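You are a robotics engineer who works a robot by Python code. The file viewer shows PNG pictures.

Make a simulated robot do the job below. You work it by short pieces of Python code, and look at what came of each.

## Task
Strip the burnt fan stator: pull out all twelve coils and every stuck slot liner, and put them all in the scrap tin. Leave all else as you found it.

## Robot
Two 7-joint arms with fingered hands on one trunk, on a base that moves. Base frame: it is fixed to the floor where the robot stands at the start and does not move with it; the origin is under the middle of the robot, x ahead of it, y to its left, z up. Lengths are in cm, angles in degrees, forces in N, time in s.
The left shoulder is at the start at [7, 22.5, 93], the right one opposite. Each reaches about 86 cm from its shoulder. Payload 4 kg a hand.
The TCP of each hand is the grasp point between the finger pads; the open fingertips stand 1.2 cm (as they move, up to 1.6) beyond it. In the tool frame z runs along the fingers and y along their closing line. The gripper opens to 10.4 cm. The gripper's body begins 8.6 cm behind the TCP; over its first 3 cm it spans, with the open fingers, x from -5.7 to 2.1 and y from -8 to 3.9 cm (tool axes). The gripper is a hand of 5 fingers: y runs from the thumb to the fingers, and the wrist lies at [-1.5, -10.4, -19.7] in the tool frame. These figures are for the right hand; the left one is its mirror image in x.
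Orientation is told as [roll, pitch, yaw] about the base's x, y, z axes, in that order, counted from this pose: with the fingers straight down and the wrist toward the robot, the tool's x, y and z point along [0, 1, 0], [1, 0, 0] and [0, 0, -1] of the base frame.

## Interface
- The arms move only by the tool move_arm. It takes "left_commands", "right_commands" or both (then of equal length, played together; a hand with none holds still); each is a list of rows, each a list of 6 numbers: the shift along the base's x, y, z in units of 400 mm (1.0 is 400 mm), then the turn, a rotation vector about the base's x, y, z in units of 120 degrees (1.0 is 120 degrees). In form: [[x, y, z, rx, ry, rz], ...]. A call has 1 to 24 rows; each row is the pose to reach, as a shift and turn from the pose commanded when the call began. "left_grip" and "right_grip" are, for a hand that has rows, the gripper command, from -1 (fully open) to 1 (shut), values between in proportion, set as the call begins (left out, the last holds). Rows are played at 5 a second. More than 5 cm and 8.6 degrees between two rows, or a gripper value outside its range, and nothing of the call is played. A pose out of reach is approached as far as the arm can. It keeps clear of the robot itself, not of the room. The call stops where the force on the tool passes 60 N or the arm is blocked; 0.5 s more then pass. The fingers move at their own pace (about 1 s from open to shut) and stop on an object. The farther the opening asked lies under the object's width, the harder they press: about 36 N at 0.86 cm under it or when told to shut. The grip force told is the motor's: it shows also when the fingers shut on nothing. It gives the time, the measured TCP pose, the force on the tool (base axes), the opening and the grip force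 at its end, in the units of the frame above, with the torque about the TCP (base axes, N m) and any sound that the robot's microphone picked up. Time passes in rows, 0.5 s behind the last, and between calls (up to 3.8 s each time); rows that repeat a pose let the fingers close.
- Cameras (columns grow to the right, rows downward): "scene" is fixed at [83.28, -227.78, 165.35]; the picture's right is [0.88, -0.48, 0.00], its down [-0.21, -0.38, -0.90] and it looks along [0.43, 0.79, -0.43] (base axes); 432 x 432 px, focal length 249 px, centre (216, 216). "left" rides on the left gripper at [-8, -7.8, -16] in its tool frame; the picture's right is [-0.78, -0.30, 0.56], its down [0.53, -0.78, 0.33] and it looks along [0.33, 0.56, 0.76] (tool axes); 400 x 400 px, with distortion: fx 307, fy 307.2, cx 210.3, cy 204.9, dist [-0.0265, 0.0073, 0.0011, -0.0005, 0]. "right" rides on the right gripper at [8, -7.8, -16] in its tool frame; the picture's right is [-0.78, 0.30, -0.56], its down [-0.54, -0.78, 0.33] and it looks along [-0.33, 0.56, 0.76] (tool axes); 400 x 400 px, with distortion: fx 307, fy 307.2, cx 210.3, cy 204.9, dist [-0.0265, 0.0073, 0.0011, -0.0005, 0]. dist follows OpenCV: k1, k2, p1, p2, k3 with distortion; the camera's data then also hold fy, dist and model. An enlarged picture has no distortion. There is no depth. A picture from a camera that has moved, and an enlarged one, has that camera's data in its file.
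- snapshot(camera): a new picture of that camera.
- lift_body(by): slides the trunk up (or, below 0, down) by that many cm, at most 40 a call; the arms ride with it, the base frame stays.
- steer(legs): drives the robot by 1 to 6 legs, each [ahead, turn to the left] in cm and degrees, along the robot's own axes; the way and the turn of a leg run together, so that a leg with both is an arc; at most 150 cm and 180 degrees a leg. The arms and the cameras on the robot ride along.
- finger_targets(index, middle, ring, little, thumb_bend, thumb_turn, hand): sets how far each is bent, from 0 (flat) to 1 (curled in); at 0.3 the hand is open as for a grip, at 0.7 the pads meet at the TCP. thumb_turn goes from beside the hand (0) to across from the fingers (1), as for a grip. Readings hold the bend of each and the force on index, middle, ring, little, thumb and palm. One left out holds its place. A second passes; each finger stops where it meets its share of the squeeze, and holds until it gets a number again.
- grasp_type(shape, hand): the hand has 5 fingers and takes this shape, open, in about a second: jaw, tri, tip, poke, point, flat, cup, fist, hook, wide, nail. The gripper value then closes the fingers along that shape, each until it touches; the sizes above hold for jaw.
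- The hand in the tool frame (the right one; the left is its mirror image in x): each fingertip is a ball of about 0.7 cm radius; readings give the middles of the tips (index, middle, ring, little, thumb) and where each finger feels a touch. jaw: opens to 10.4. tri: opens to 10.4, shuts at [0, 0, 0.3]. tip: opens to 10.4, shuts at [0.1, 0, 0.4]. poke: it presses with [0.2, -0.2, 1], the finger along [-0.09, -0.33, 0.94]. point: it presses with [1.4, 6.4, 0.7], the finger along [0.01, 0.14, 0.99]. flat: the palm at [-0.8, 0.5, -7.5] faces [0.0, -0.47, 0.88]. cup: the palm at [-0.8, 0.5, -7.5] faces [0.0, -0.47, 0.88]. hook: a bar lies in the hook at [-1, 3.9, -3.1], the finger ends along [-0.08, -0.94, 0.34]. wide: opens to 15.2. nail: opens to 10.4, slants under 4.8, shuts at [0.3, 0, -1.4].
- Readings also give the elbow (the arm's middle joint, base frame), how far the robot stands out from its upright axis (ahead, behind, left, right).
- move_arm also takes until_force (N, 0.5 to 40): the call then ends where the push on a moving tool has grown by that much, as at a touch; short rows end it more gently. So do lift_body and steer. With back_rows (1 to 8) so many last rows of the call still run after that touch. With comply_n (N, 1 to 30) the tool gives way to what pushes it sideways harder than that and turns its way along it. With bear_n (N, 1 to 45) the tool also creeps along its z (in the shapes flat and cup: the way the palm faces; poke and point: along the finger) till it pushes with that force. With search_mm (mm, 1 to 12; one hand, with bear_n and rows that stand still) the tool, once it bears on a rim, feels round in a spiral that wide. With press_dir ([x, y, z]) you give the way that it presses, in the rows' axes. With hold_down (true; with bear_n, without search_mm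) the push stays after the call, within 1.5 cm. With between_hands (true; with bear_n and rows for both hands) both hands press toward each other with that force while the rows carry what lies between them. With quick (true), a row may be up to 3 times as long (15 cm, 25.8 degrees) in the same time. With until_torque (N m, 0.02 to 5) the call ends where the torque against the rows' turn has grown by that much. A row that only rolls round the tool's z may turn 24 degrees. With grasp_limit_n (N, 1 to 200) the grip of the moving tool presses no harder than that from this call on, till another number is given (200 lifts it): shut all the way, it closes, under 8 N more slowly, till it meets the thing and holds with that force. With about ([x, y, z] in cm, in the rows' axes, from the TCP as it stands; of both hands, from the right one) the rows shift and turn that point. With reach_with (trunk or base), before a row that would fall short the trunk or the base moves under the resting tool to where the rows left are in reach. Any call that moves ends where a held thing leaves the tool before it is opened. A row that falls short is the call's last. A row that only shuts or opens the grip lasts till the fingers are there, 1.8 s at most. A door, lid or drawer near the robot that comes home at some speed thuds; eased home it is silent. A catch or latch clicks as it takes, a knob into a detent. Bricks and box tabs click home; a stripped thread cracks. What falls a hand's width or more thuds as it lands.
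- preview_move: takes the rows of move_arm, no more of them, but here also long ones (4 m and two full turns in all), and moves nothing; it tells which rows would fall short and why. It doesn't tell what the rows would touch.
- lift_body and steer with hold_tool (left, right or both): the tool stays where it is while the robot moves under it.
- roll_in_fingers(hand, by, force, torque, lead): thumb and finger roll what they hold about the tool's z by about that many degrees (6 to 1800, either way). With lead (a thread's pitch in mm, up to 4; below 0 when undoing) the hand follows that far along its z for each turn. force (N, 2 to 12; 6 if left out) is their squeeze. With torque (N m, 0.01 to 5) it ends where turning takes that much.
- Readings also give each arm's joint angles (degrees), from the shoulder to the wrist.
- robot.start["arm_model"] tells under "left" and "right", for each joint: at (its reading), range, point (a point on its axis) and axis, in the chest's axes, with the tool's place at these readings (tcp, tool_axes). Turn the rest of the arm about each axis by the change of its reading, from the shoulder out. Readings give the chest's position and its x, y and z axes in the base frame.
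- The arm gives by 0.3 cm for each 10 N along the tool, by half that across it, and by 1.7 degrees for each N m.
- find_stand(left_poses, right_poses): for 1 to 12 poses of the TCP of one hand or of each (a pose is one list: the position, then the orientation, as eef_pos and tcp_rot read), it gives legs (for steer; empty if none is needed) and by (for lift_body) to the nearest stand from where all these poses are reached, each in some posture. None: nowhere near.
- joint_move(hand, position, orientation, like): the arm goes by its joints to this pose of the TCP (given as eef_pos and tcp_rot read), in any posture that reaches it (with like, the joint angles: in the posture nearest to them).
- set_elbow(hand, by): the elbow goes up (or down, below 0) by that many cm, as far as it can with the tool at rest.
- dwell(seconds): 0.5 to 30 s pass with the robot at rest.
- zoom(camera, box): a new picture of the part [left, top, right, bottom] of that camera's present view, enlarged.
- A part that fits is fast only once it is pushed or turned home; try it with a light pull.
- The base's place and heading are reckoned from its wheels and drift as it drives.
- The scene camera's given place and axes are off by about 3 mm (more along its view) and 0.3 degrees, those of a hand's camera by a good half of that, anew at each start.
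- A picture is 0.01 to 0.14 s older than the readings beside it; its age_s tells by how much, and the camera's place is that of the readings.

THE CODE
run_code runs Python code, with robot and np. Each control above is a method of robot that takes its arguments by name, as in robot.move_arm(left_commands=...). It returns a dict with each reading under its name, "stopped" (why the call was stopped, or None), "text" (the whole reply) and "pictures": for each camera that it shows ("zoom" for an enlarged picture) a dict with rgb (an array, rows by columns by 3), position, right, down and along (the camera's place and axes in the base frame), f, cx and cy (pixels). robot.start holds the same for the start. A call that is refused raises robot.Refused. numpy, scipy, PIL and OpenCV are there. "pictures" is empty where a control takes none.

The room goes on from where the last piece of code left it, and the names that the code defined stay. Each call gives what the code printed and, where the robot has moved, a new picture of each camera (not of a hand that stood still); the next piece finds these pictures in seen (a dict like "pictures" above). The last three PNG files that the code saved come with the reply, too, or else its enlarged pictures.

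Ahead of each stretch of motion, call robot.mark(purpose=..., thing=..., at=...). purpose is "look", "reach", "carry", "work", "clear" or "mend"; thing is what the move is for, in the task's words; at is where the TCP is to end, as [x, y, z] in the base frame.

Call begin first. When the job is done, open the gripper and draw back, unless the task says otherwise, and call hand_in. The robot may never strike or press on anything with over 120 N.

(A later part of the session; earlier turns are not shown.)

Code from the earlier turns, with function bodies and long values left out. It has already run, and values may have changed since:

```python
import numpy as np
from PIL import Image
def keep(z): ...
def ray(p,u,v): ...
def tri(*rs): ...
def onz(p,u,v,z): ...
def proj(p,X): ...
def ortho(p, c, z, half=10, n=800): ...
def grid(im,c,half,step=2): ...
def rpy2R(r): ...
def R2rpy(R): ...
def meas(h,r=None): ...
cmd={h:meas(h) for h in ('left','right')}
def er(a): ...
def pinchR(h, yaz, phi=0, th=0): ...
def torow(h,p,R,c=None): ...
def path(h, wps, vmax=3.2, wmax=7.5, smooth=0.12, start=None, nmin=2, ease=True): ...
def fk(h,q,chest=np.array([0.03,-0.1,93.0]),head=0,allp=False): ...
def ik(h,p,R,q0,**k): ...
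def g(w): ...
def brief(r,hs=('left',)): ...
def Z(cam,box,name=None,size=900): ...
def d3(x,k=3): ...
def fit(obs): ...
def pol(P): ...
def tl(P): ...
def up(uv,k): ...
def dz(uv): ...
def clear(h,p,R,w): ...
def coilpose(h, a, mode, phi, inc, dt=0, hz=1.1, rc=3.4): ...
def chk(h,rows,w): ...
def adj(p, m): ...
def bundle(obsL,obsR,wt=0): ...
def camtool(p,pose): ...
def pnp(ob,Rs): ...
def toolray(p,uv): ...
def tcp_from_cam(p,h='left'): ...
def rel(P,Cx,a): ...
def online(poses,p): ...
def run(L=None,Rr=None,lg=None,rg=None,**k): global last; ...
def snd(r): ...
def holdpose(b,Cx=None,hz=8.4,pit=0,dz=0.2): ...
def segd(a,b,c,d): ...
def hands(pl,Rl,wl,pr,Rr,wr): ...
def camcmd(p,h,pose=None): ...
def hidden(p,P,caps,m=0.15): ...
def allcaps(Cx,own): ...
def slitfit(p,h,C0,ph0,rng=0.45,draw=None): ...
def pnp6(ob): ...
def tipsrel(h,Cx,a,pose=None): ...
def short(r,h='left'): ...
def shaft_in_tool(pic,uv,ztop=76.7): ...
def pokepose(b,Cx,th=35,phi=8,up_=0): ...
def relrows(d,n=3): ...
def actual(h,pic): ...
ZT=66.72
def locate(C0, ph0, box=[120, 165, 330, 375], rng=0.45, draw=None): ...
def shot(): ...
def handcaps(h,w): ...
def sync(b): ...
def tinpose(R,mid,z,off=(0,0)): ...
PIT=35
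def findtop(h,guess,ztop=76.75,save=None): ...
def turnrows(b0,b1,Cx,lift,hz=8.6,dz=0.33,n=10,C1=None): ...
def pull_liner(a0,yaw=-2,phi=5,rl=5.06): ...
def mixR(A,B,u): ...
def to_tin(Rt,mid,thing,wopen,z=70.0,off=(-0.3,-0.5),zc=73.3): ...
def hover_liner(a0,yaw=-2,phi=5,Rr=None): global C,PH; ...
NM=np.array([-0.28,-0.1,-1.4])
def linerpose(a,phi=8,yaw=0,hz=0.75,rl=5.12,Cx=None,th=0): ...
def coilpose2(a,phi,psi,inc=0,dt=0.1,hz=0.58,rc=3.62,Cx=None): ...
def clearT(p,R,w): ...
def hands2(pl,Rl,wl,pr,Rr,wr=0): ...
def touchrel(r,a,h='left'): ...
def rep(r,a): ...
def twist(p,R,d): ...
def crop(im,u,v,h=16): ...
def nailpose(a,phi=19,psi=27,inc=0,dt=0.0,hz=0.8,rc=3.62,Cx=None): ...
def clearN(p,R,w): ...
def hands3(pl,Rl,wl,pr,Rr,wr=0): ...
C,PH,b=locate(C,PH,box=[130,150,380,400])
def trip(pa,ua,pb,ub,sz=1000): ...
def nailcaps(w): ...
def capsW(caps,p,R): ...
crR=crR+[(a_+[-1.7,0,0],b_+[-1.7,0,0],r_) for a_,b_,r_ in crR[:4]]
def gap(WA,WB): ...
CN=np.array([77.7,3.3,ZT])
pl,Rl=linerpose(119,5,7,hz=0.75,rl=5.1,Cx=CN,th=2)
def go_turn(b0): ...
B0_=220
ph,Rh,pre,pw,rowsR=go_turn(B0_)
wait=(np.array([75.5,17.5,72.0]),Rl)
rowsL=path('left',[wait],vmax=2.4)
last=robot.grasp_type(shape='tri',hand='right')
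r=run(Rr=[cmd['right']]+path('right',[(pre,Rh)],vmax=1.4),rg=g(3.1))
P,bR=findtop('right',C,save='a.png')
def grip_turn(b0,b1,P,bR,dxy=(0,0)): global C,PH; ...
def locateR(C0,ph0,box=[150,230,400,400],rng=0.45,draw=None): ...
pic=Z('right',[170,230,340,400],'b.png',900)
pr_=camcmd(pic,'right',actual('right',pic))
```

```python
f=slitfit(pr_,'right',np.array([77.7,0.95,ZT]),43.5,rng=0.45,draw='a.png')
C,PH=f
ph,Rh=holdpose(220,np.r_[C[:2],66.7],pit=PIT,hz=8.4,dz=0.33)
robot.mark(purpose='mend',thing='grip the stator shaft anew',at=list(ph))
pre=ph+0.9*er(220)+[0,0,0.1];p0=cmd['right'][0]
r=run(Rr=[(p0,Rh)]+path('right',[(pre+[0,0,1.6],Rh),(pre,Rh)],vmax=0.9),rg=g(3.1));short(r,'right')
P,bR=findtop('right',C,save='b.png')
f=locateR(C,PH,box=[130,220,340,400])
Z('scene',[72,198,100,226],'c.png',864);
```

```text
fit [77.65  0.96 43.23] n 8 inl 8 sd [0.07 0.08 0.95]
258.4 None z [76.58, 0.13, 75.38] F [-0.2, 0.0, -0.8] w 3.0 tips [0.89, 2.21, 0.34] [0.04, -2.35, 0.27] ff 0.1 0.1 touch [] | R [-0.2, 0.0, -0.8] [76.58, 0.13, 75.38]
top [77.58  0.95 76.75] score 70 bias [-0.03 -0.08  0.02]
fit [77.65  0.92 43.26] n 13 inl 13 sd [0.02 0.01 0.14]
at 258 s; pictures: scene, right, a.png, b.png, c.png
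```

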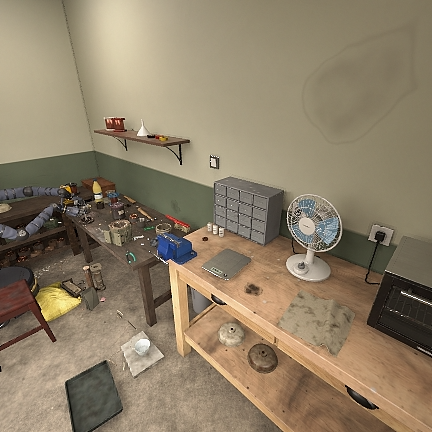

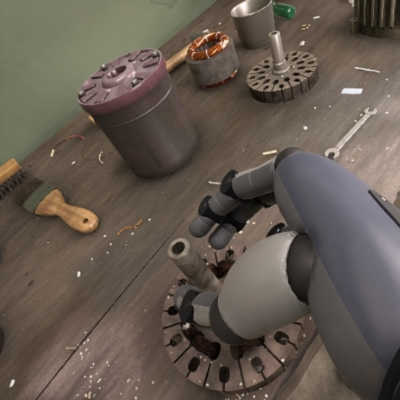

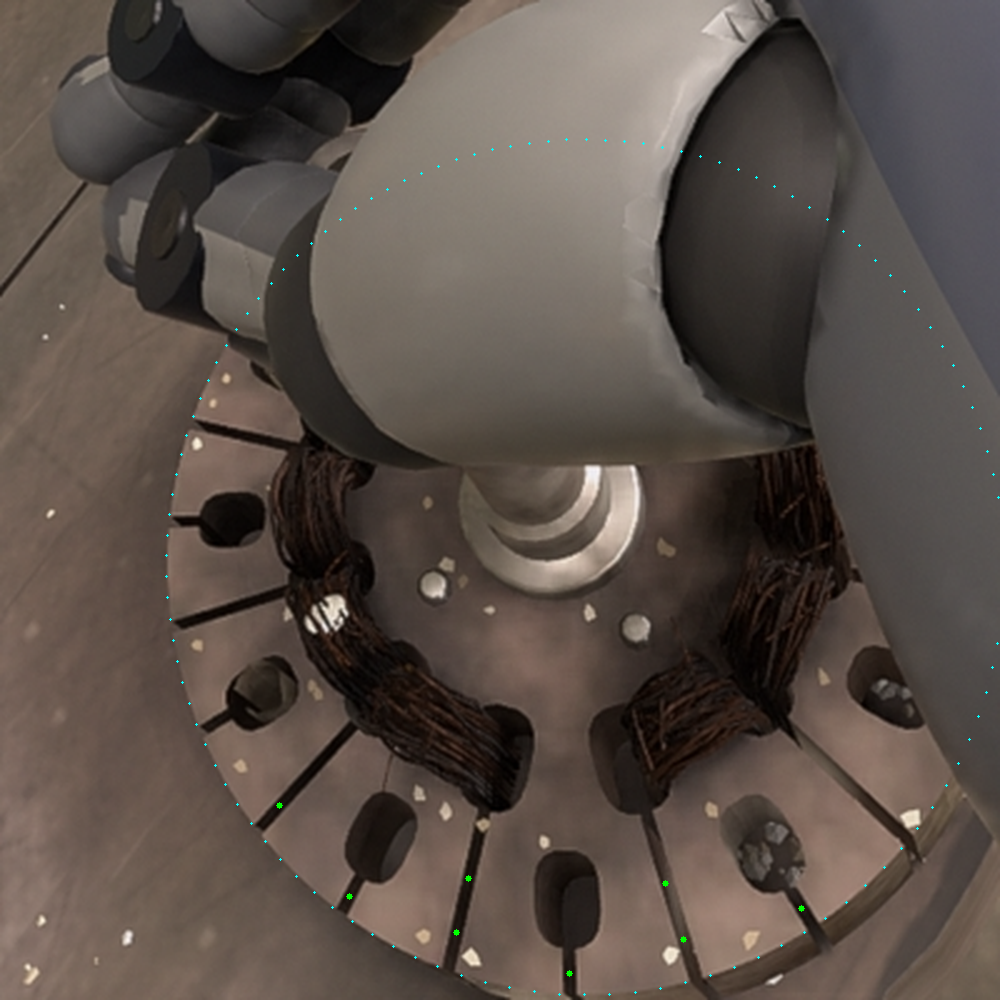

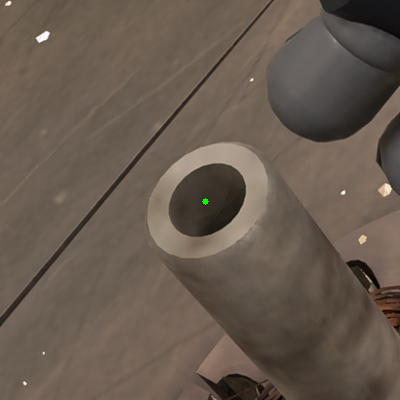

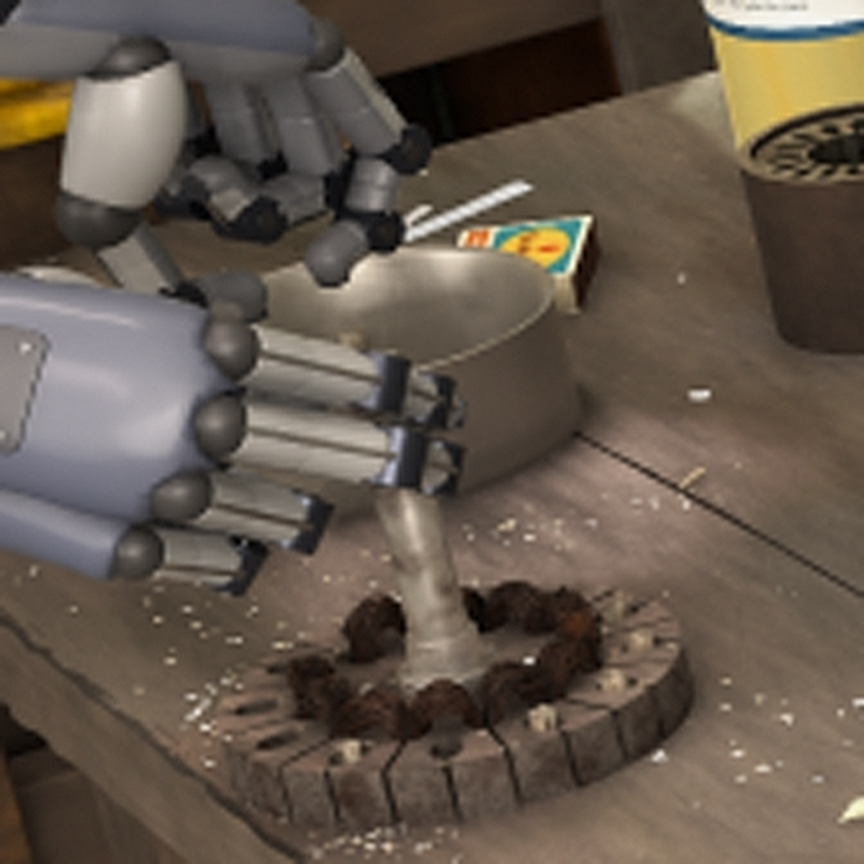

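```python
cmd['right']=(cmd['right'][0]+bR,cmd['right'][1]);CR=np.r_[(P[:2]+f[0][:2])/2,66.7]
ph,Rh=holdpose(220,CR,pit=PIT,hz=8.4,dz=0.6)
r=run(Rr=path('right',[(ph,Rh)],vmax=0.6,ease=False));short(r,'right')
r=run(Rr=[(ph,Rh)],rg=1,grasp_limit_n=33);short(r,'right');print(r['right_finger forces'],r['right_grip_force'],r['right_fingertips'][1])
```

```text
259.2 None z [77.24, 0.63, 75.39] F [0.1, -0.6, 0.7] w 3.0 tips [0.89, 2.21, 0.34] [0.04, -2.35, 0.27] ff 0.0 0.0 touch [] | R [0.1, -0.6, 0.7] [77.24, 0.63, 75.39]
260.5 None z [77.28, 0.62, 75.39] F [2.8, -0.1, 0.9] w 1.0 tips [0.67, 1.12, 0.41] [0.01, -1.17, 0.2] ff 12.7 21.1 touch [[0.56, 0.68, 0.42], [-0.7, 0.72, 0.37], [0.0, -0.77, 0.23]] | R [2.8, -0.1, 0.9] [77.28, 0.62, 75.39]
[12.7, 11.5, 0.0, 0.1, 21.1, 0.0] 32.6 [-0.86, 1.11, 0.19]
at 261 s; pictures: scene, right
```

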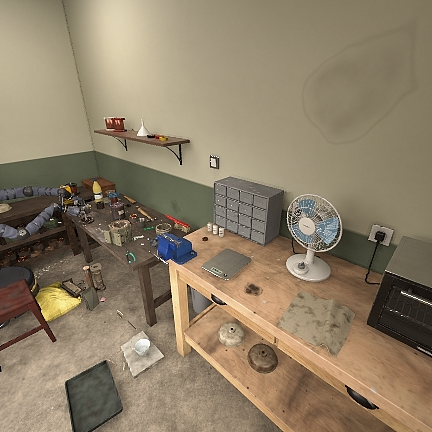

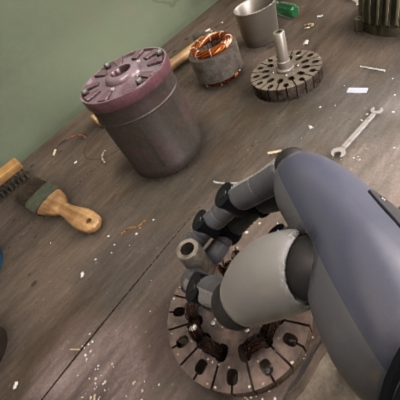

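```python
def do_turn(b0,b1,CR,dxy,hz=8.4,dz=0.6):
    global PH,C
    ph,Rh=holdpose(b0,CR,pit=PIT,hz=hz,dz=dz)
    C1=CR+np.r_[dxy,0];pe,Re=holdpose(b1,C1,pit=PIT,hz=hz,dz=dz)
    robot.mark(purpose='work',thing='turn the fan stator',at=list(pe))
    r=run(Rr=[(ph+[0,0,z],Rh) for z in (0.5,1.0,1.4,1.7)],grasp_limit_n=200);short(r,'right');print(r['right_finger forces'],r['right_grip_force'])
    if not(r['right_wrist_force'][2]<-9 and r['right_finger forces'][4]>12): return False
    rows=turnrows(b0,b1,CR,1.7,hz=hz,dz=dz,n=int(np.ceil((b1-b0)/6.2)),C1=C1)
    r=run(Rr=rows+[(pe+[0,0,z],Re) for z in (1.1,0.4,-0.15,-0.45)]);short(r,'right');print(r['right_finger forces'])
    PH=PH+(b1-b0)*0.96;C=C+np.r_[dxy,0]
    return not r['stopped']
print(do_turn(220,255,CR,CN[:2]-C[:2]))
f=locateR(C,PH,box=[130,220,340,400],draw='a.png')
```

```text
262.5 None z [77.22, 0.54, 77.04] F [-0.2, 0.1, -14.1] w 0.5 tips [0.87, 1.08, 0.34] [-0.41, -1.12, 0.13] ff 18.7 32.6 touch [[0.84, 0.57, 0.25], [-0.66, 0.84, 0.65], [-0.19, -0.68, 0.28]] | R [-0.2, 0.1, -14.1] [77.22, 0.54, 77.04]
[18.7, 16.7, 0.0, 0.0, 32.6, 0.0] 36.1
264.8 None z [77.35, 2.94, 75.48] F [0.2, 1.6, -3.6] w 0.46 tips [0.92, 1.0, 0.51] [-0.15, -1.06, 0.12] ff 20.3 35.3 touch [[0.85, 0.75, 0.24], [-0.56, 0.68, 0.88], [0.07, -0.7, 0.2]] | R [0.2, 1.6, -3.6] [77.35, 2.94, 75.48]
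[20.3, 18.7, 0.0, 0.0, 35.3, 0.0]
True
few slits 3
at 265 s; pictures: scene, right, 503_zoom.png
```

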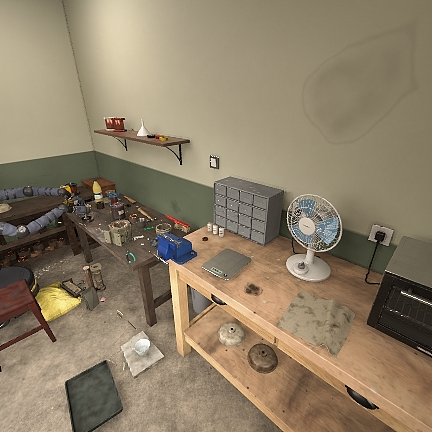

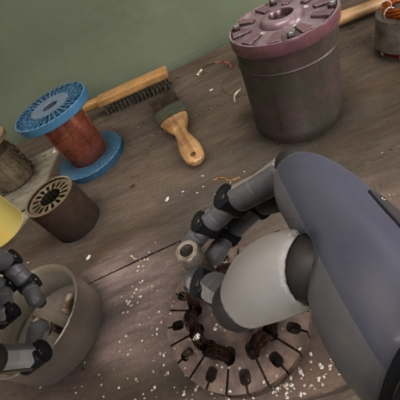

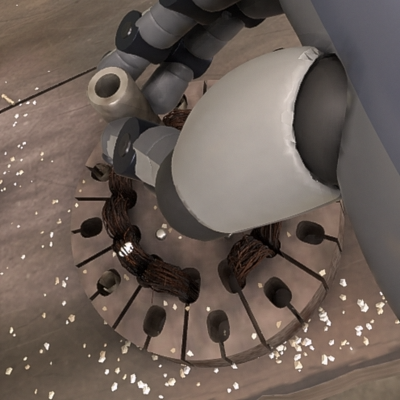

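```python
Rp=pokepose(228,C,31,5)[1];PW=np.array([76.5,-8,82.5])
def release_and_liner(b1,a0,yaw=7,wl=1.7,th=2,phi=5,extra=0.3):
    global C,PH
    pe,Re=cmd['right']
    r=run(Rr=[(pe-[0,0,extra],Re)]);short(r,'right')
    robot.mark(purpose='clear',thing='let the stator shaft go',at=list(PW))
    r=run(Rr=[cmd['right']],rg=g(3.3));short(r,'right')
    rowsR=path('right',[(cmd['right'][0]+3*er(b1)+[0,0,2.2],Re),(PW,Rp)],vmax=2.8,wmax=8.2)
    a=a0+PH;pg,R=linerpose(a,phi,yaw,hz=0.75,rl=5.1,th=th);hov=pg+[0,0,2.0];p0,Ra=cmd['left']
    rowsL=path('left',[(np.array([hov[0]-0.3,max(13.0,hov[1]+3),71.0]),mixR(Ra,R,0.7)),(hov,R)],vmax=2.6)
    rowsL=[cmd['left']]*max(0,len(rowsR)-len(rowsL))+rowsL
    n=max(len(rowsL),len(rowsR));cl=[hands3(*rowsL[min(i,len(rowsL)-1)],1.7,*rowsR[min(i,len(rowsR)-1)],3.3)[0] for i in range(n)];print(len(rowsL),len(rowsR),min(cl),min(clearN(p,R_,1.7)[0].min() for p,R_ in rowsL))
    assert min(cl)>1
    robot.mark(purpose='reach',thing='stuck slot liner',at=list(pg))
    r=run(L=rowsL,Rr=rowsR,lg=g(wl));short(r);print(r['right_joint angles'])
Cold=C.copy()
release_and_liner(255,42)
pic=Z('left',[130,130,400,400],'b.png',900);pl_=camcmd(pic,'left',actual('left',pic))
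Image.fromarray(ortho(pl_,C,ZT,9,900)).save('a.png');print(C,PH)
```

```text
265.2 None z [77.34, 2.93, 75.44] F [1.0, 2.1, 2.4] w 0.46 tips [0.92, 1.0, 0.51] [-0.15, -1.06, 0.12] ff 20.7 36.3 touch [[0.8, 0.68, 0.32], [-0.47, 0.75, 0.85], [-0.05, -0.72, 0.3]] | R [1.0, 2.1, 2.4] [77.34, 2.93, 75.44]
268.3 None z [77.52, 2.83, 75.21] F [0.3, -0.2, -0.3] w 3.3 tips [0.76, 2.41, 0.41] [0.05, -2.46, 0.35] ff 0.1 0.0 touch [] | R [0.3, -0.2, -0.3] [77.52, 2.83, 75.21]
12 12 4.0 2.98023225044116
271.1 None z [75.13, 7.97, 68.01] F [0.3, -0.2, 0.1] w 1.62 tips [-0.26, 1.54, -1.38] [-0.22, -1.57, -1.54] ff 0.0 0.0 touch [] | R [-0.3, -0.4, -1.1] [76.44, -7.86, 82.31]
[72.4, 17.3, -39.0, 50.0, 85.9, -56.4, -36.6]
[77.7   3.3  66.72] 76.8292795060404
at 271 s; pictures: scene, right, left, b.png, a.png
```

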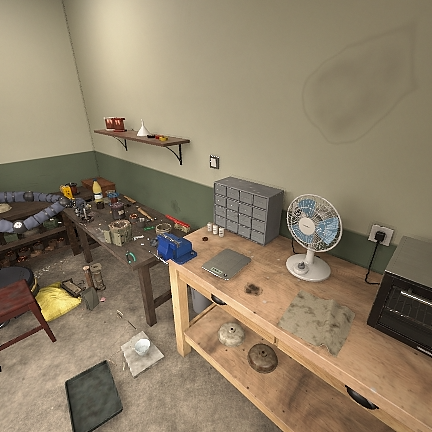

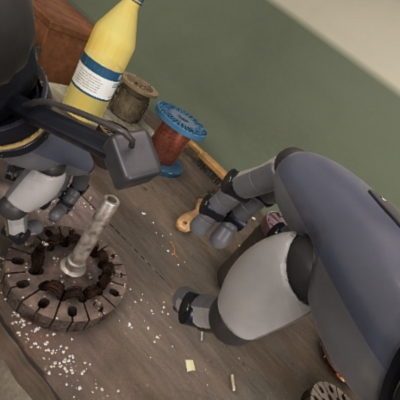

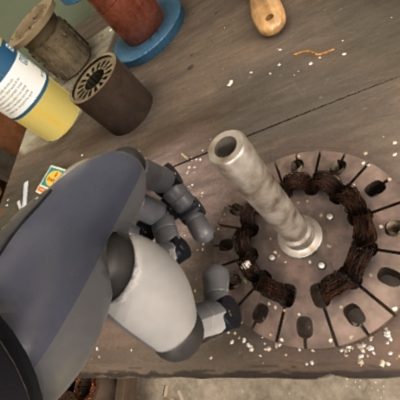

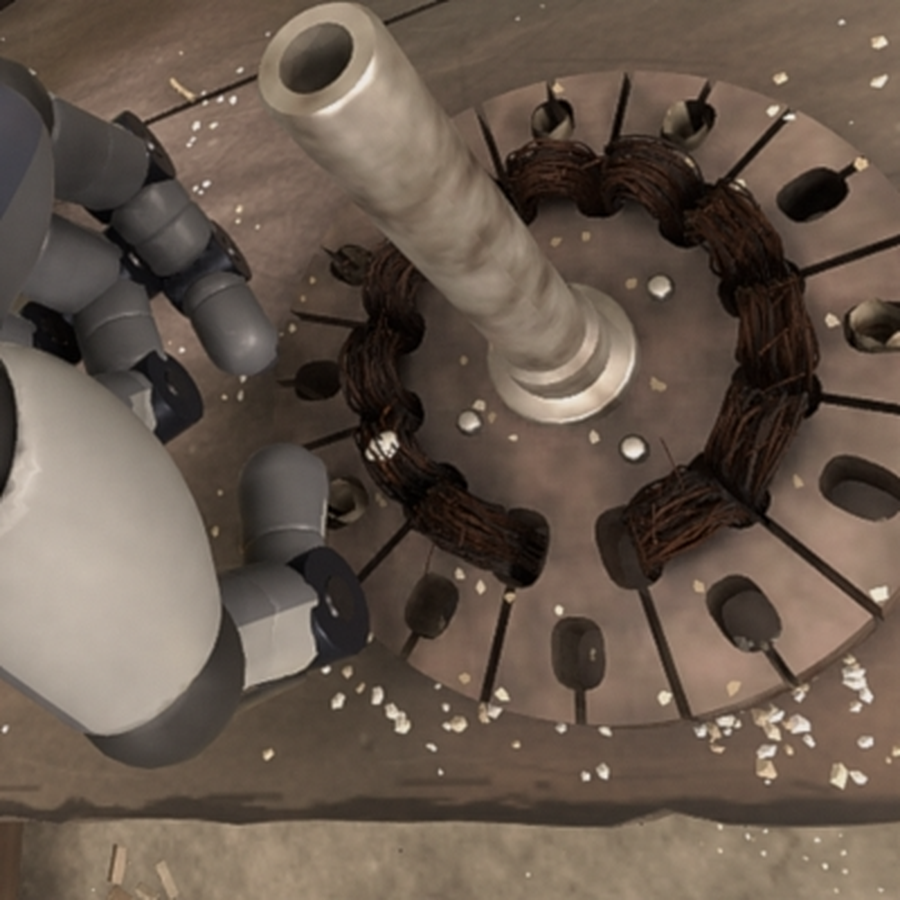

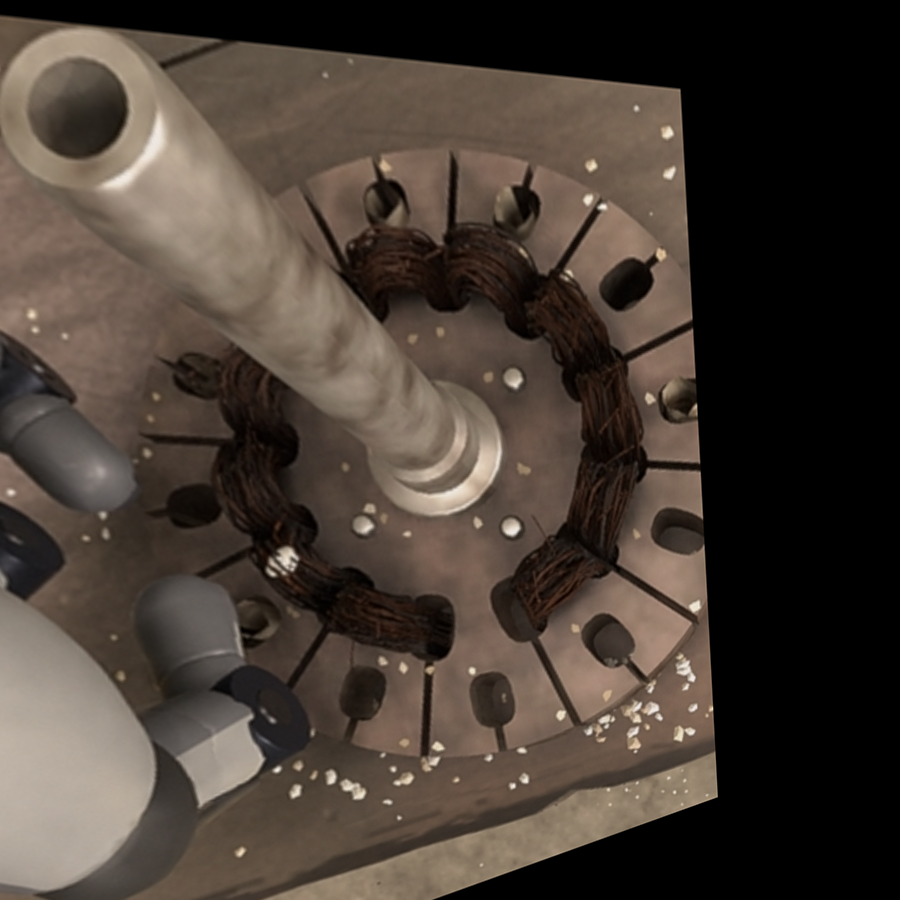

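```python
C,PH,b=locate(np.array([77.6,3.54,ZT]),90.5,box=[130,130,400,400],draw='a.png');sync(b)
Z('left',[60,340,240,400],'b.png',1000)
Image.fromarray(Z('left',[0,200,200,400])['rgb']).resize((1000,1000),Image.LANCZOS).save('b.png')
pp,Rp=pokepose(228,C,31,5);WB=capsW(crR,pp,Rp)
for a in (42+PH,72+PH):
    for phi,psi,inc in ((9,30,2),(12,28,4),(6,30,0)):
        p,R=nailpose(a,phi,psi,inc,dt=0.05);q,e=ik('left',p,R,np.array(last['left_joint angles']))
        print(round(a),phi,psi,inc,q.round(),round(e,2),[gap(capsW(nailcaps(1),p+[0,0,z],R),WB) for z in (0,2.5,3.5)])
```

```text
fit [77.63  3.51 90.12] n 21 inl 21 sd [0.01 0.01 0.08]
bias [-0.09 -0.03 -0.04]
132 9 30 2 [ 75.  13. -71.  47.  68. -51.  16.] 0.0 [(1.9, 20, 5), (0.4, 20, 1), (0.3, 20, 1)]
132 12 28 4 [ 73.  14. -68.  47.  70. -49.  11.] 0.0 [(2.2, 20, 1), (0.8, 20, 1), (0.7, 20, 1)]
132 6 30 0 [ 76.  12. -72.  45.  66. -53.  16.] 0.0 [(1.7, 20, 5), (0.1, 20, 1), (-0.1, 20, 1)]
162 9 30 2 [ 79.  12. -84.  57.  47. -61.  69.] 0.0 [(1.4, 22, 20), (0.7, 22, 22), (0.5, 22, 22)]
162 12 28 4 [ 78.  15. -84.  60.  46. -57.  70.] 0.0 [(1.7, 22, 22), (0.4, 22, 22), (0.1, 22, 22)]
162 6 30 0 [ 79.   9. -83.  53.  49. -64.  65.] 0.0 [(0.5, 22, 20), (0.1, 22, 21), (0.0, 22, 21)]
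at 271 s; pictures: a.png, b.png
```

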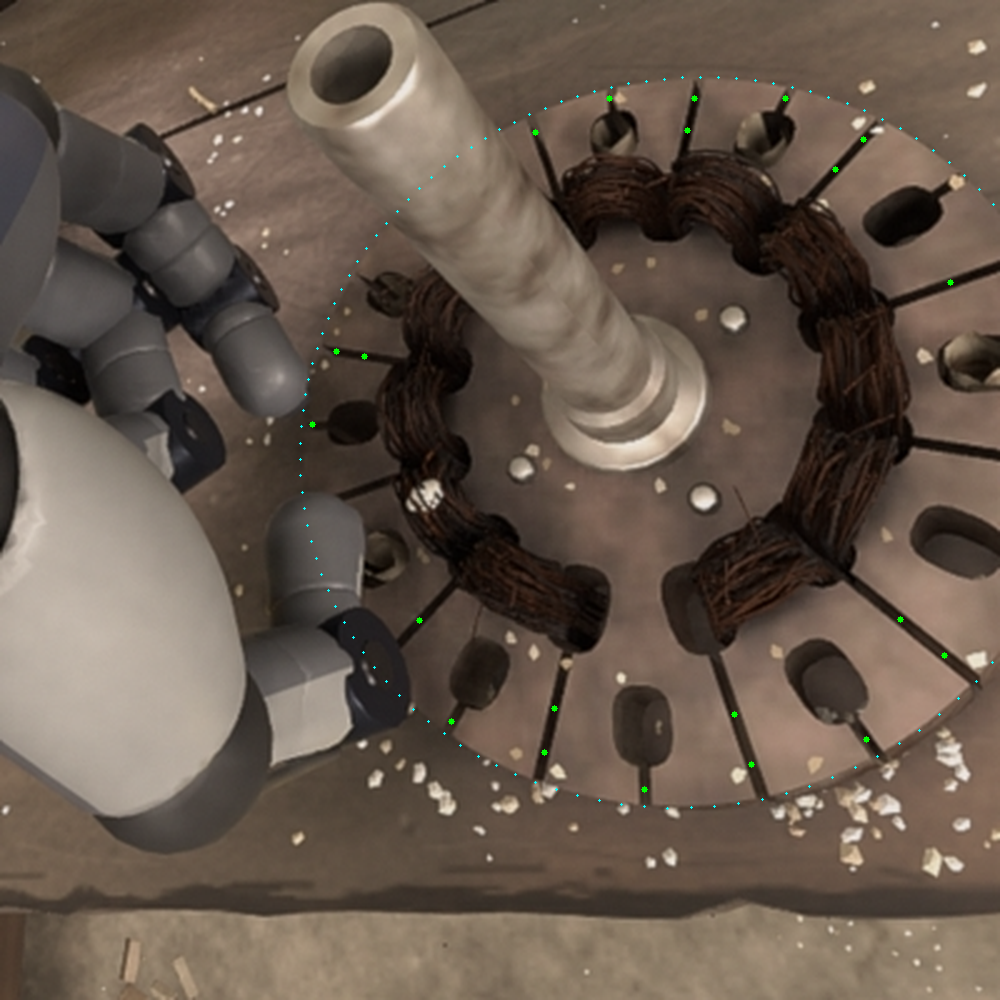

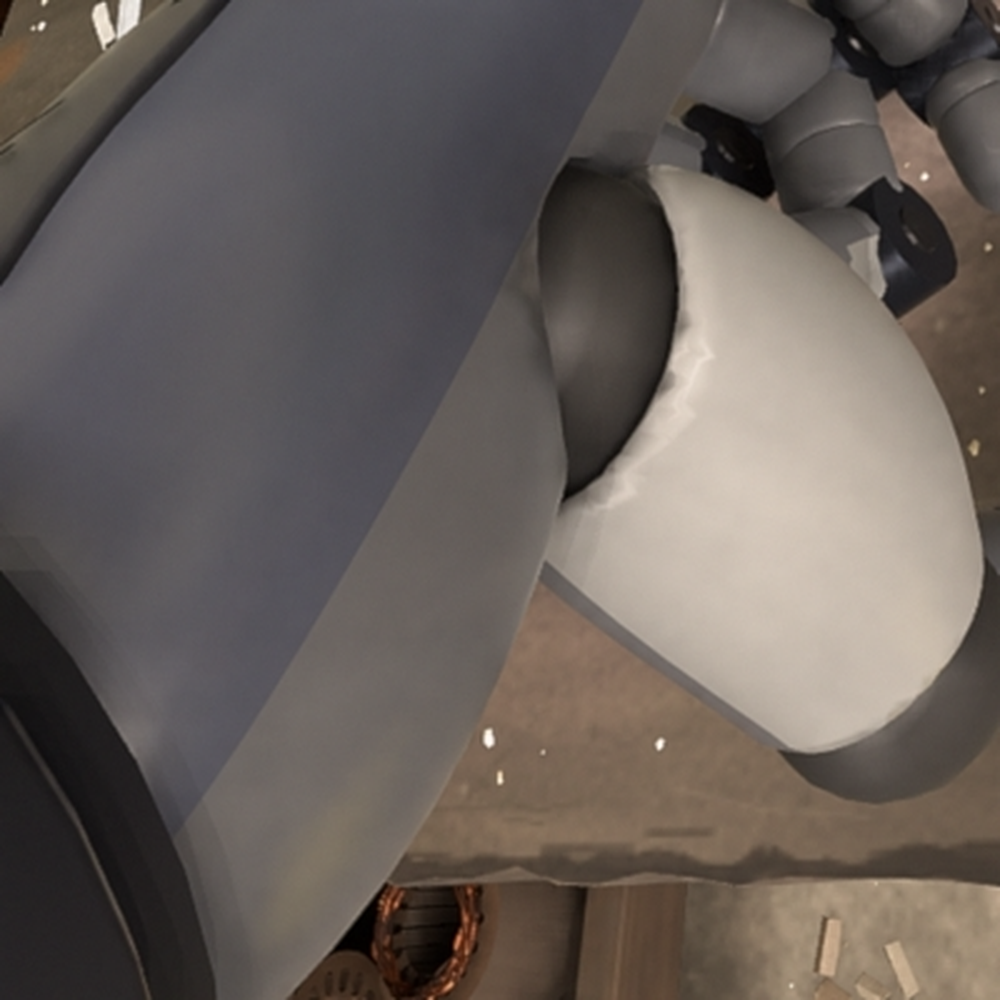

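```python
def pull_liner(a0,yaw=2,phi=5,th=2,rl=5.1):
    a=a0+PH;pg,R=linerpose(a,phi,yaw,hz=0.5,rl=rl,th=th)
    r=run(L=path('left',[(pg+[0,0,1.2],R),(pg,R)],vmax=0.9));short(r)
    robot.mark(purpose='work',thing='pull out a stuck slot liner',at=list(pg+[0,0,3.9]))
    r=run(L=[(pg-[0,0,.1],R)]+[(pg-[0,0,.15],R)]*3,lg=1,grasp_limit_n=26);short(r);print(r['left_grip_force'])
    Z('left',[160,215,260,315],'b.png',700)
    if r['left_finger forces'][0]<2.5: return False
    r=run(L=[(pg+[0,0,z],R) for z in (0.05,0.22,0.33,0.4,0.45,0.49,0.52,0.55,0.58,0.62,0.66,0.72,0.8,0.92,1.1,1.5,2.2,3.1,3.9)]);short(r);print(r['left_grip_force'])
    Z('left',[160,215,260,315],'c.png',700)
    ok=not r['stopped'] and r['left_finger forces'][0]>3
    if r['stopped']: cmd['left']=(meas('left')[0],R)
    return ok
ok=pull_liner(42);print(ok)
if ok:
    to_tin(pinchR('left',15,12,0),NM,'slot liner',1.6,z=70.2)
    Z('left',[110,150,330,370],'a.png',700)
```

```text
272.6 None z [74.27, 7.51, 66.05] F [0.3, 0.9, 1.9] w 1.66 tips [-0.26, 1.54, -1.38] [-0.11, -1.49, -1.6] ff 0.0 2.8 touch [[0.2, -1.74, -0.75]] | R [0.6, 0.4, 0.7] [76.4, -7.88, 82.34]
273.9 None z [74.27, 7.64, 65.97] F [-1.1, 0.5, 4.1] w 0.41 tips [-0.38, 0.61, -1.36] [-0.27, -1.15, -1.51] ff 3.8 5.8 touch [[-0.25, 0.22, -1.01], [-0.19, -0.75, -1.05]] | R [0.7, -0.5, 0.7] [76.46, -7.85, 82.34]
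5.2
278.1 None z [74.28, 7.71, 69.76] F [-0.2, -0.6, -0.8] w 0.01 tips [-0.45, 0.58, -1.31] [-0.2, -1.14, -1.47] ff 10.9 11.2 touch [[-0.37, 0.1, -0.63], [-0.17, -0.55, -0.76]] | R [-0.5, -0.1, -0.8] [76.52, -7.99, 82.25]
heard pop
11.8
True
280.3 None z [76.94, 23.27, 68.78] F [0.3, -0.5, 0.4] w 0.01 tips [-0.34, 0.72, -1.06] [-0.36, -0.85, -1.6] ff 12.8 10.1 touch [[-0.29, 0.26, -0.51], [-0.31, -0.37, -0.88]] | R [-0.3, -0.8, -0.7] [76.52, -7.99, 82.25]
281.5 None z [76.93, 23.22, 68.79] F [0.2, 0.2, 0.3] w 1.57 tips [-0.28, 1.49, -1.24] [-0.34, -1.57, -1.55] ff 0.0 0.0 touch [] | R [-0.2, 0.7, -0.3] [76.52, -7.98, 82.25]
at 282 s; pictures: scene, left, b.png, c.png, a.png
```

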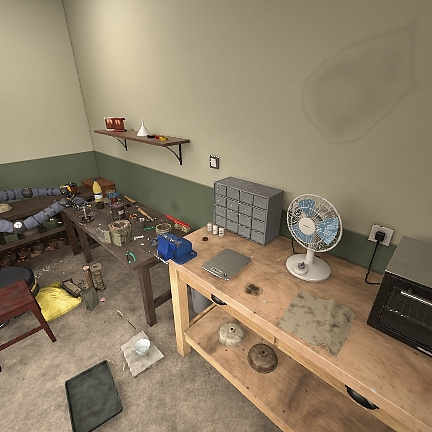

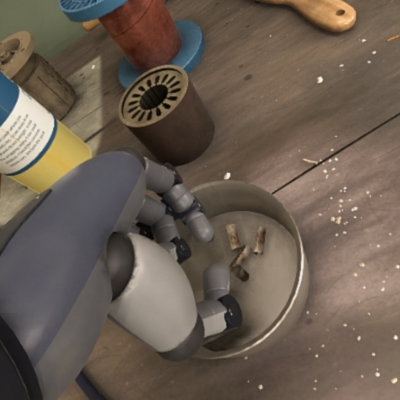

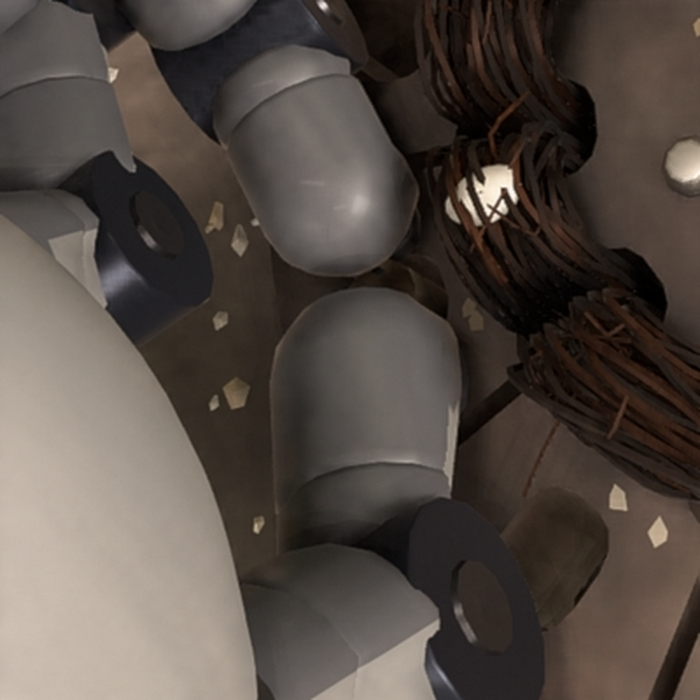

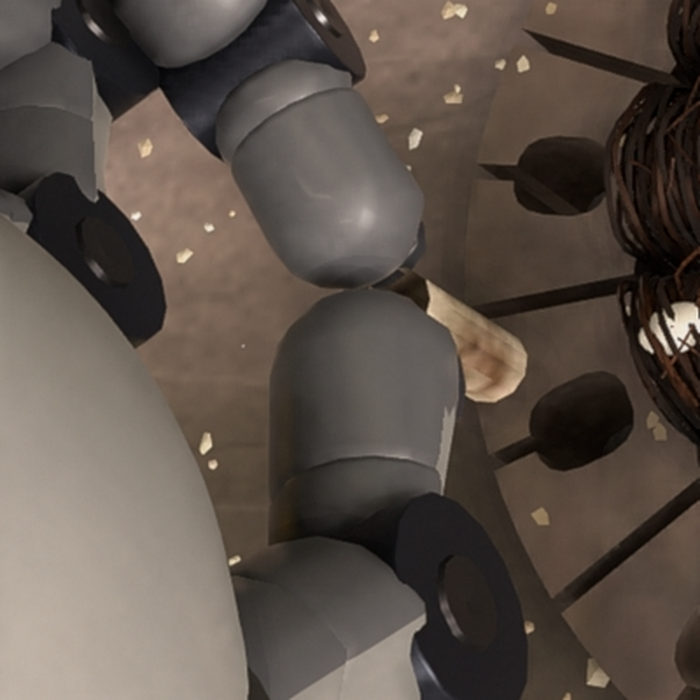

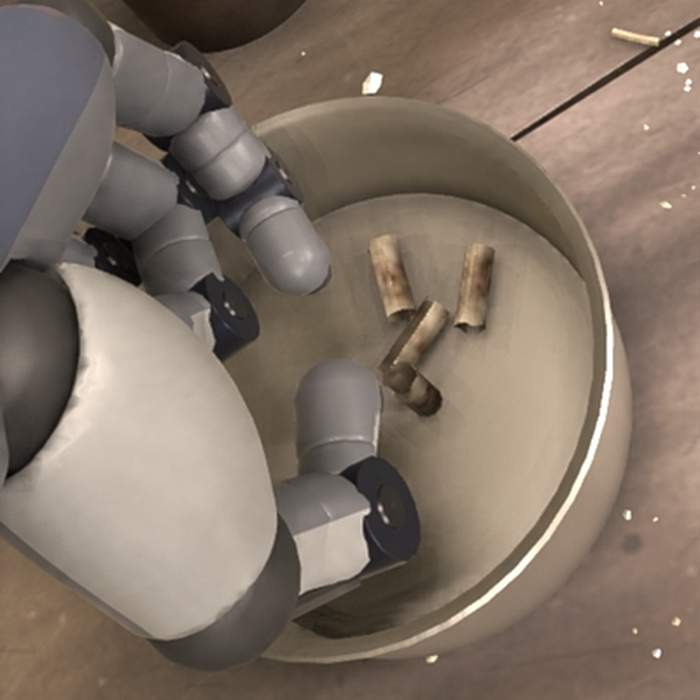

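```python
NP=dict(phi=9,psi=30,inc=2)
BALL=np.array([0.22,0.07,0.28])
def hover_coil(a0,Rr=None,**kw):
    global C,PH
    k=dict(NP);k.update(kw)
    a=a0+PH;pg,R=nailpose(a,dt=0.05,**k);hov=pg+0.25*er(a+30)+0.15*er(a-60)+[0,0,2.0];p0,Ra=cmd['left']
    robot.mark(purpose='reach',thing='coil',at=list(pg))
    side=hov+3.2*er(a-50)+[0,0,1.0]
    rows=path('left',[(p0+[-0.3,-1.8,2.0],mixR(Ra,R,0.1)),(np.array([side[0]-0.2,max(13.5,side[1]+2),70.6]),mixR(Ra,R,0.65)),(side,R),(hov,R)],vmax=2.8)
    Rs=Rr or [meas('right')]
    n=max(len(rows),len(Rs));cl=[hands3(*rows[min(i,len(rows)-1)],1.6,*Rs[min(i,len(Rs)-1)])[0] for i in range(n)];sh=[round(float(clearN(p,R_,1.6)[0].min()),2) for p,R_ in rows]
    print(len(rows),min(cl),sh[-5:]);assert min(cl)>0.2 and min(sh)>0.15
    r=run(L=rows,Rr=Rr,lg=g(1.6));short(r)
def start_hold():
    global C,PH,last
    P,bR=findtop('right',C)
    cmd['right']=(cmd['right'][0]+bR,cmd['right'][1])
    CR=np.array([0.6*P[0]+0.4*C[0],0.6*P[1]+0.4*C[1],ZT]);print(P[:2]-C[:2])
    assert np.linalg.norm(P[:2]-C[:2])<0.7
    pp=CR+[0,0,10.7]-Rp@BALL
    robot.mark(purpose='work',thing='hold the stator down by its shaft',at=list(pp))
    r=run(Rr=[(pp+[0,0,z],Rp) for z in (0.7,0.1,-0.5)]);short(r,'right')
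    r=last=robot.move_arm(right_commands=[list(np.array([-0.25,-0.27,0])*min(1,(i+1)/4)/40)+[0,0,0] for i in range(7)],bear_n=40,press_dir=[0,0,-1],hold_down=True);cmd['right']=meas('right');short(r,'right')
last=robot.grasp_type(shape='poke',hand='right')
pp,Rp=pokepose(228,C,31,5)
rowsR=path('right',[(pp+[0,-1.5,3.2],Rp),(pp+[0,0,1.5],Rp)],vmax=1.4)
hover_coil(72,Rr=rowsR)
C,PH,b=locate(C,PH,box=[130,150,380,400]);sync(b)
start_hold()
C,PH,b=locate(C,PH,box=[130,150,380,400],draw='a.png');sync(b)
Z('right',[0,270,130,400],'b.png',900);Z('scene',[66,192,102,228],'c.png',864);
```

```text
9 1.5 [8.37, 5.83, 3.22, 1.32, 0.44]
285.8 None z [74.01, 4.89, 68.11] F [-0.1, 0.3, -0.5] w 1.57 tips [-0.28, 1.49, -1.24] [-0.34, -1.57, -1.55] ff 0.1 0.1 touch [] | R [-0.8, 0.1, 0.5] [77.71, 3.24, 78.95]
fit [77.67  3.42 90.11] n 16 inl 16 sd [0.02 0.01 0.19]
bias [ 0.03 -0.    0.17]
top [77.66  3.77 76.75] score 5 bias [-0.03  0.08 -0.14]
[-0.01512605  0.34789916]
286.7 None z [77.8, 3.39, 77.4] F [-0.6, -0.1, 5.3] w 0.01 tips [0.31, 0.03, 0.3] [0.61, -0.4, -4.03] ff 5.0 0.0 touch [[0.28, -0.24, 0.74]] | R [-0.6, -0.1, 5.3] [77.8, 3.39, 77.4]
288.6 None z [77.5, 3.03, 77.28] F [-3.2, -3.7, 37.4] w 0.01 tips [0.07, 0.44, 0.43] [0.61, -0.4, -4.03] ff 37.3 0.0 touch [[0.09, 0.33, 0.74]] | R [-3.2, -3.7, 37.4] [77.5, 3.03, 77.28]
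fit [77.54  3.47 90.03] n 16 inl 16 sd [0.02 0.01 0.18]
bias [-0.37  0.05  0.2 ]
at 289 s; pictures: scene, right, left, a.png, b.png, c.png
```

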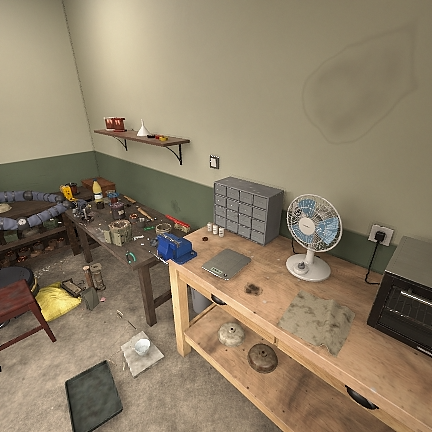

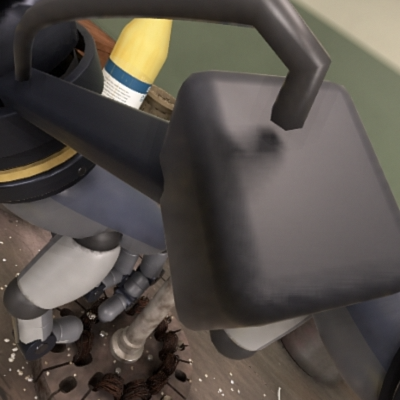

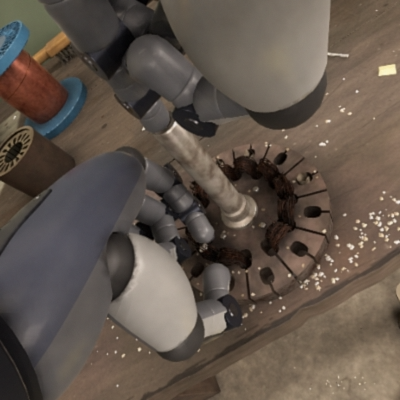

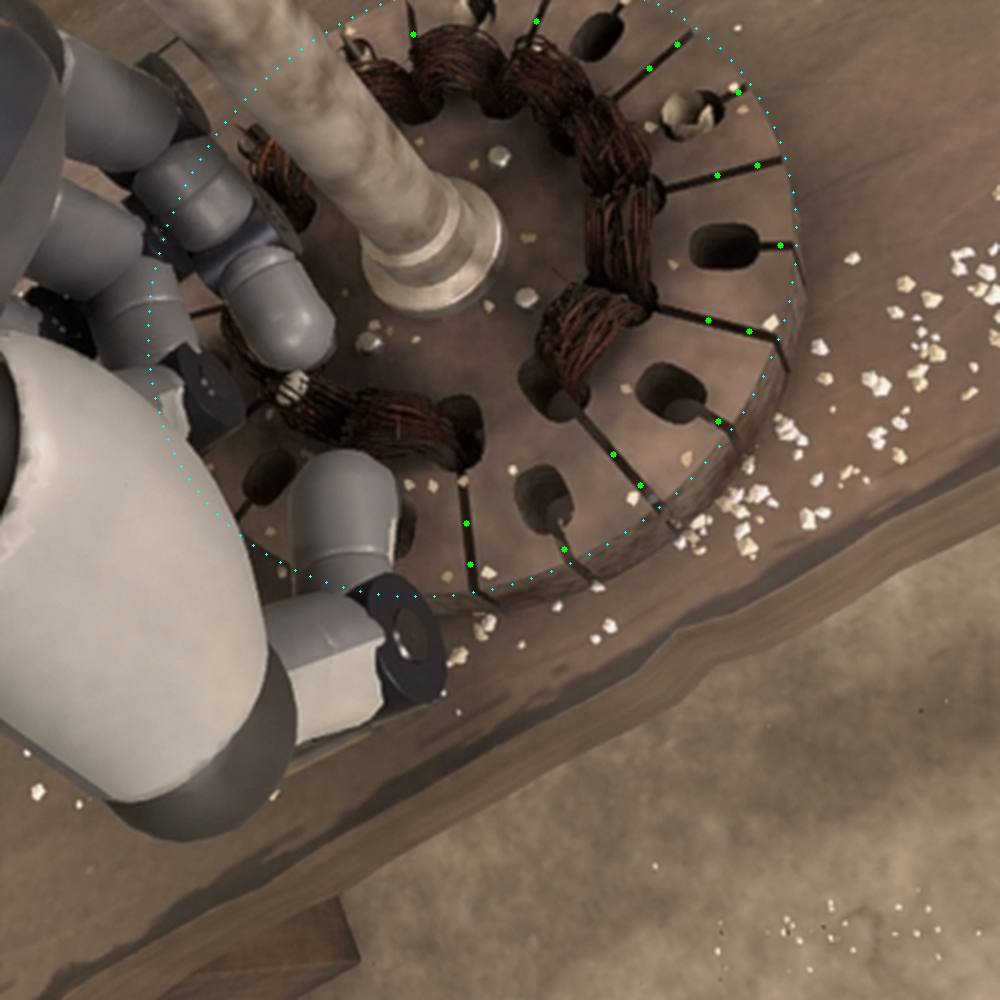

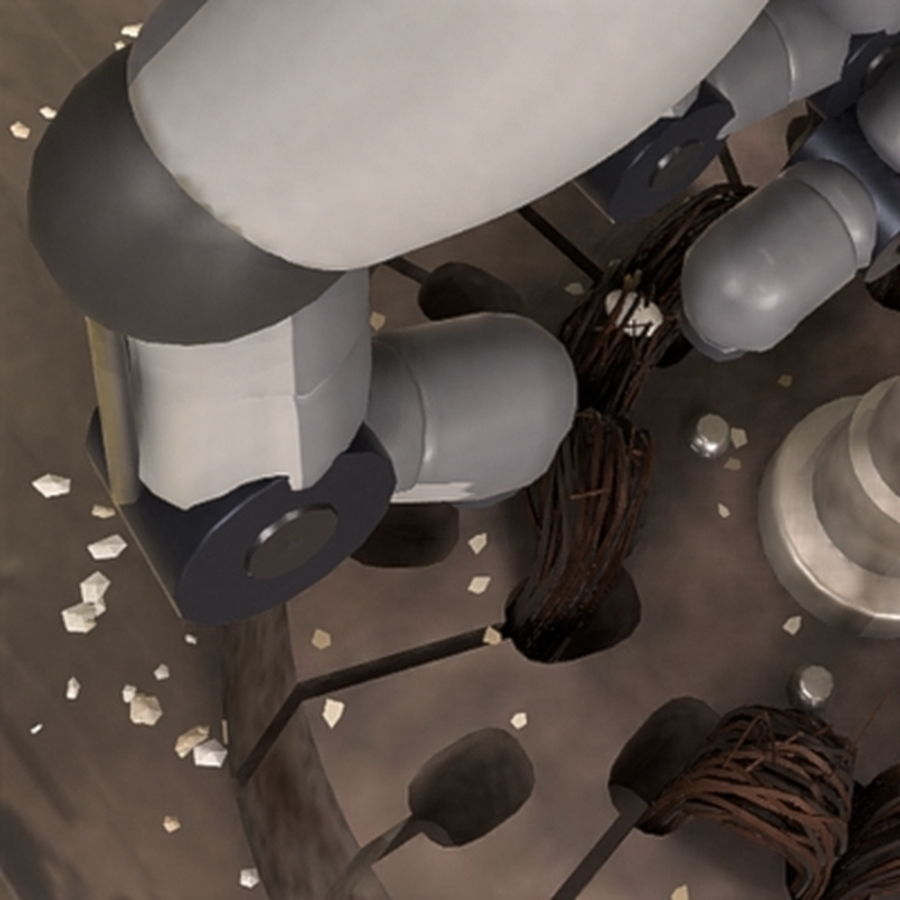

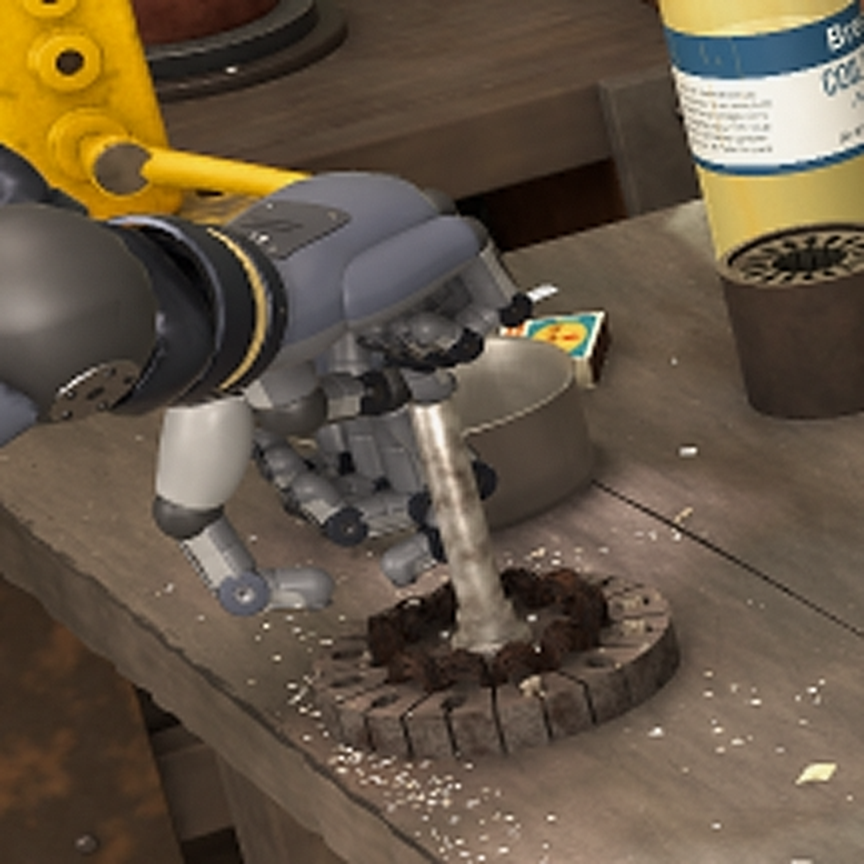

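```python
Z('left',[125,90,205,170],'c.png',700)
a=72+PH
pg,Rg=nailpose(a,dt=-0.05,hz=0.68,rc=3.62,**NP)
robot.mark(purpose='reach',thing='coil',at=list(pg))
r=run(L=[(pg+0.1*er(a-60)+[0,0,1.7],Rg)]+[(pg+[0,0,z],Rg) for z in (1.2,0.7,0.3,0)],until_force=9);rep(r,a);print(r['left_finger forces'])
Z('left',[160,200,270,310],'a.png',800);Z('right',[10,300,110,400],'b.png',800);
```

```text
290.4 None None p [ 3.47 -0.06 -0.54] F [-0.2 -0.9  1.2] gf 0.0 ff 0.1 1.7 tips [[2.18, -0.72, 0.78], [4.83, 0.83, 0.99]] touch [[5.22, 0.58, 0.15]] tool [-0.28, 1.49, -1.24] [-0.34, -1.57, -1.55] R [2.3, -0.4, 39.9]
[0.1, 0.0, 0.1, 0.0, 1.7, 0.1]
at 290 s; pictures: scene, left, c.png, a.png, b.png
```

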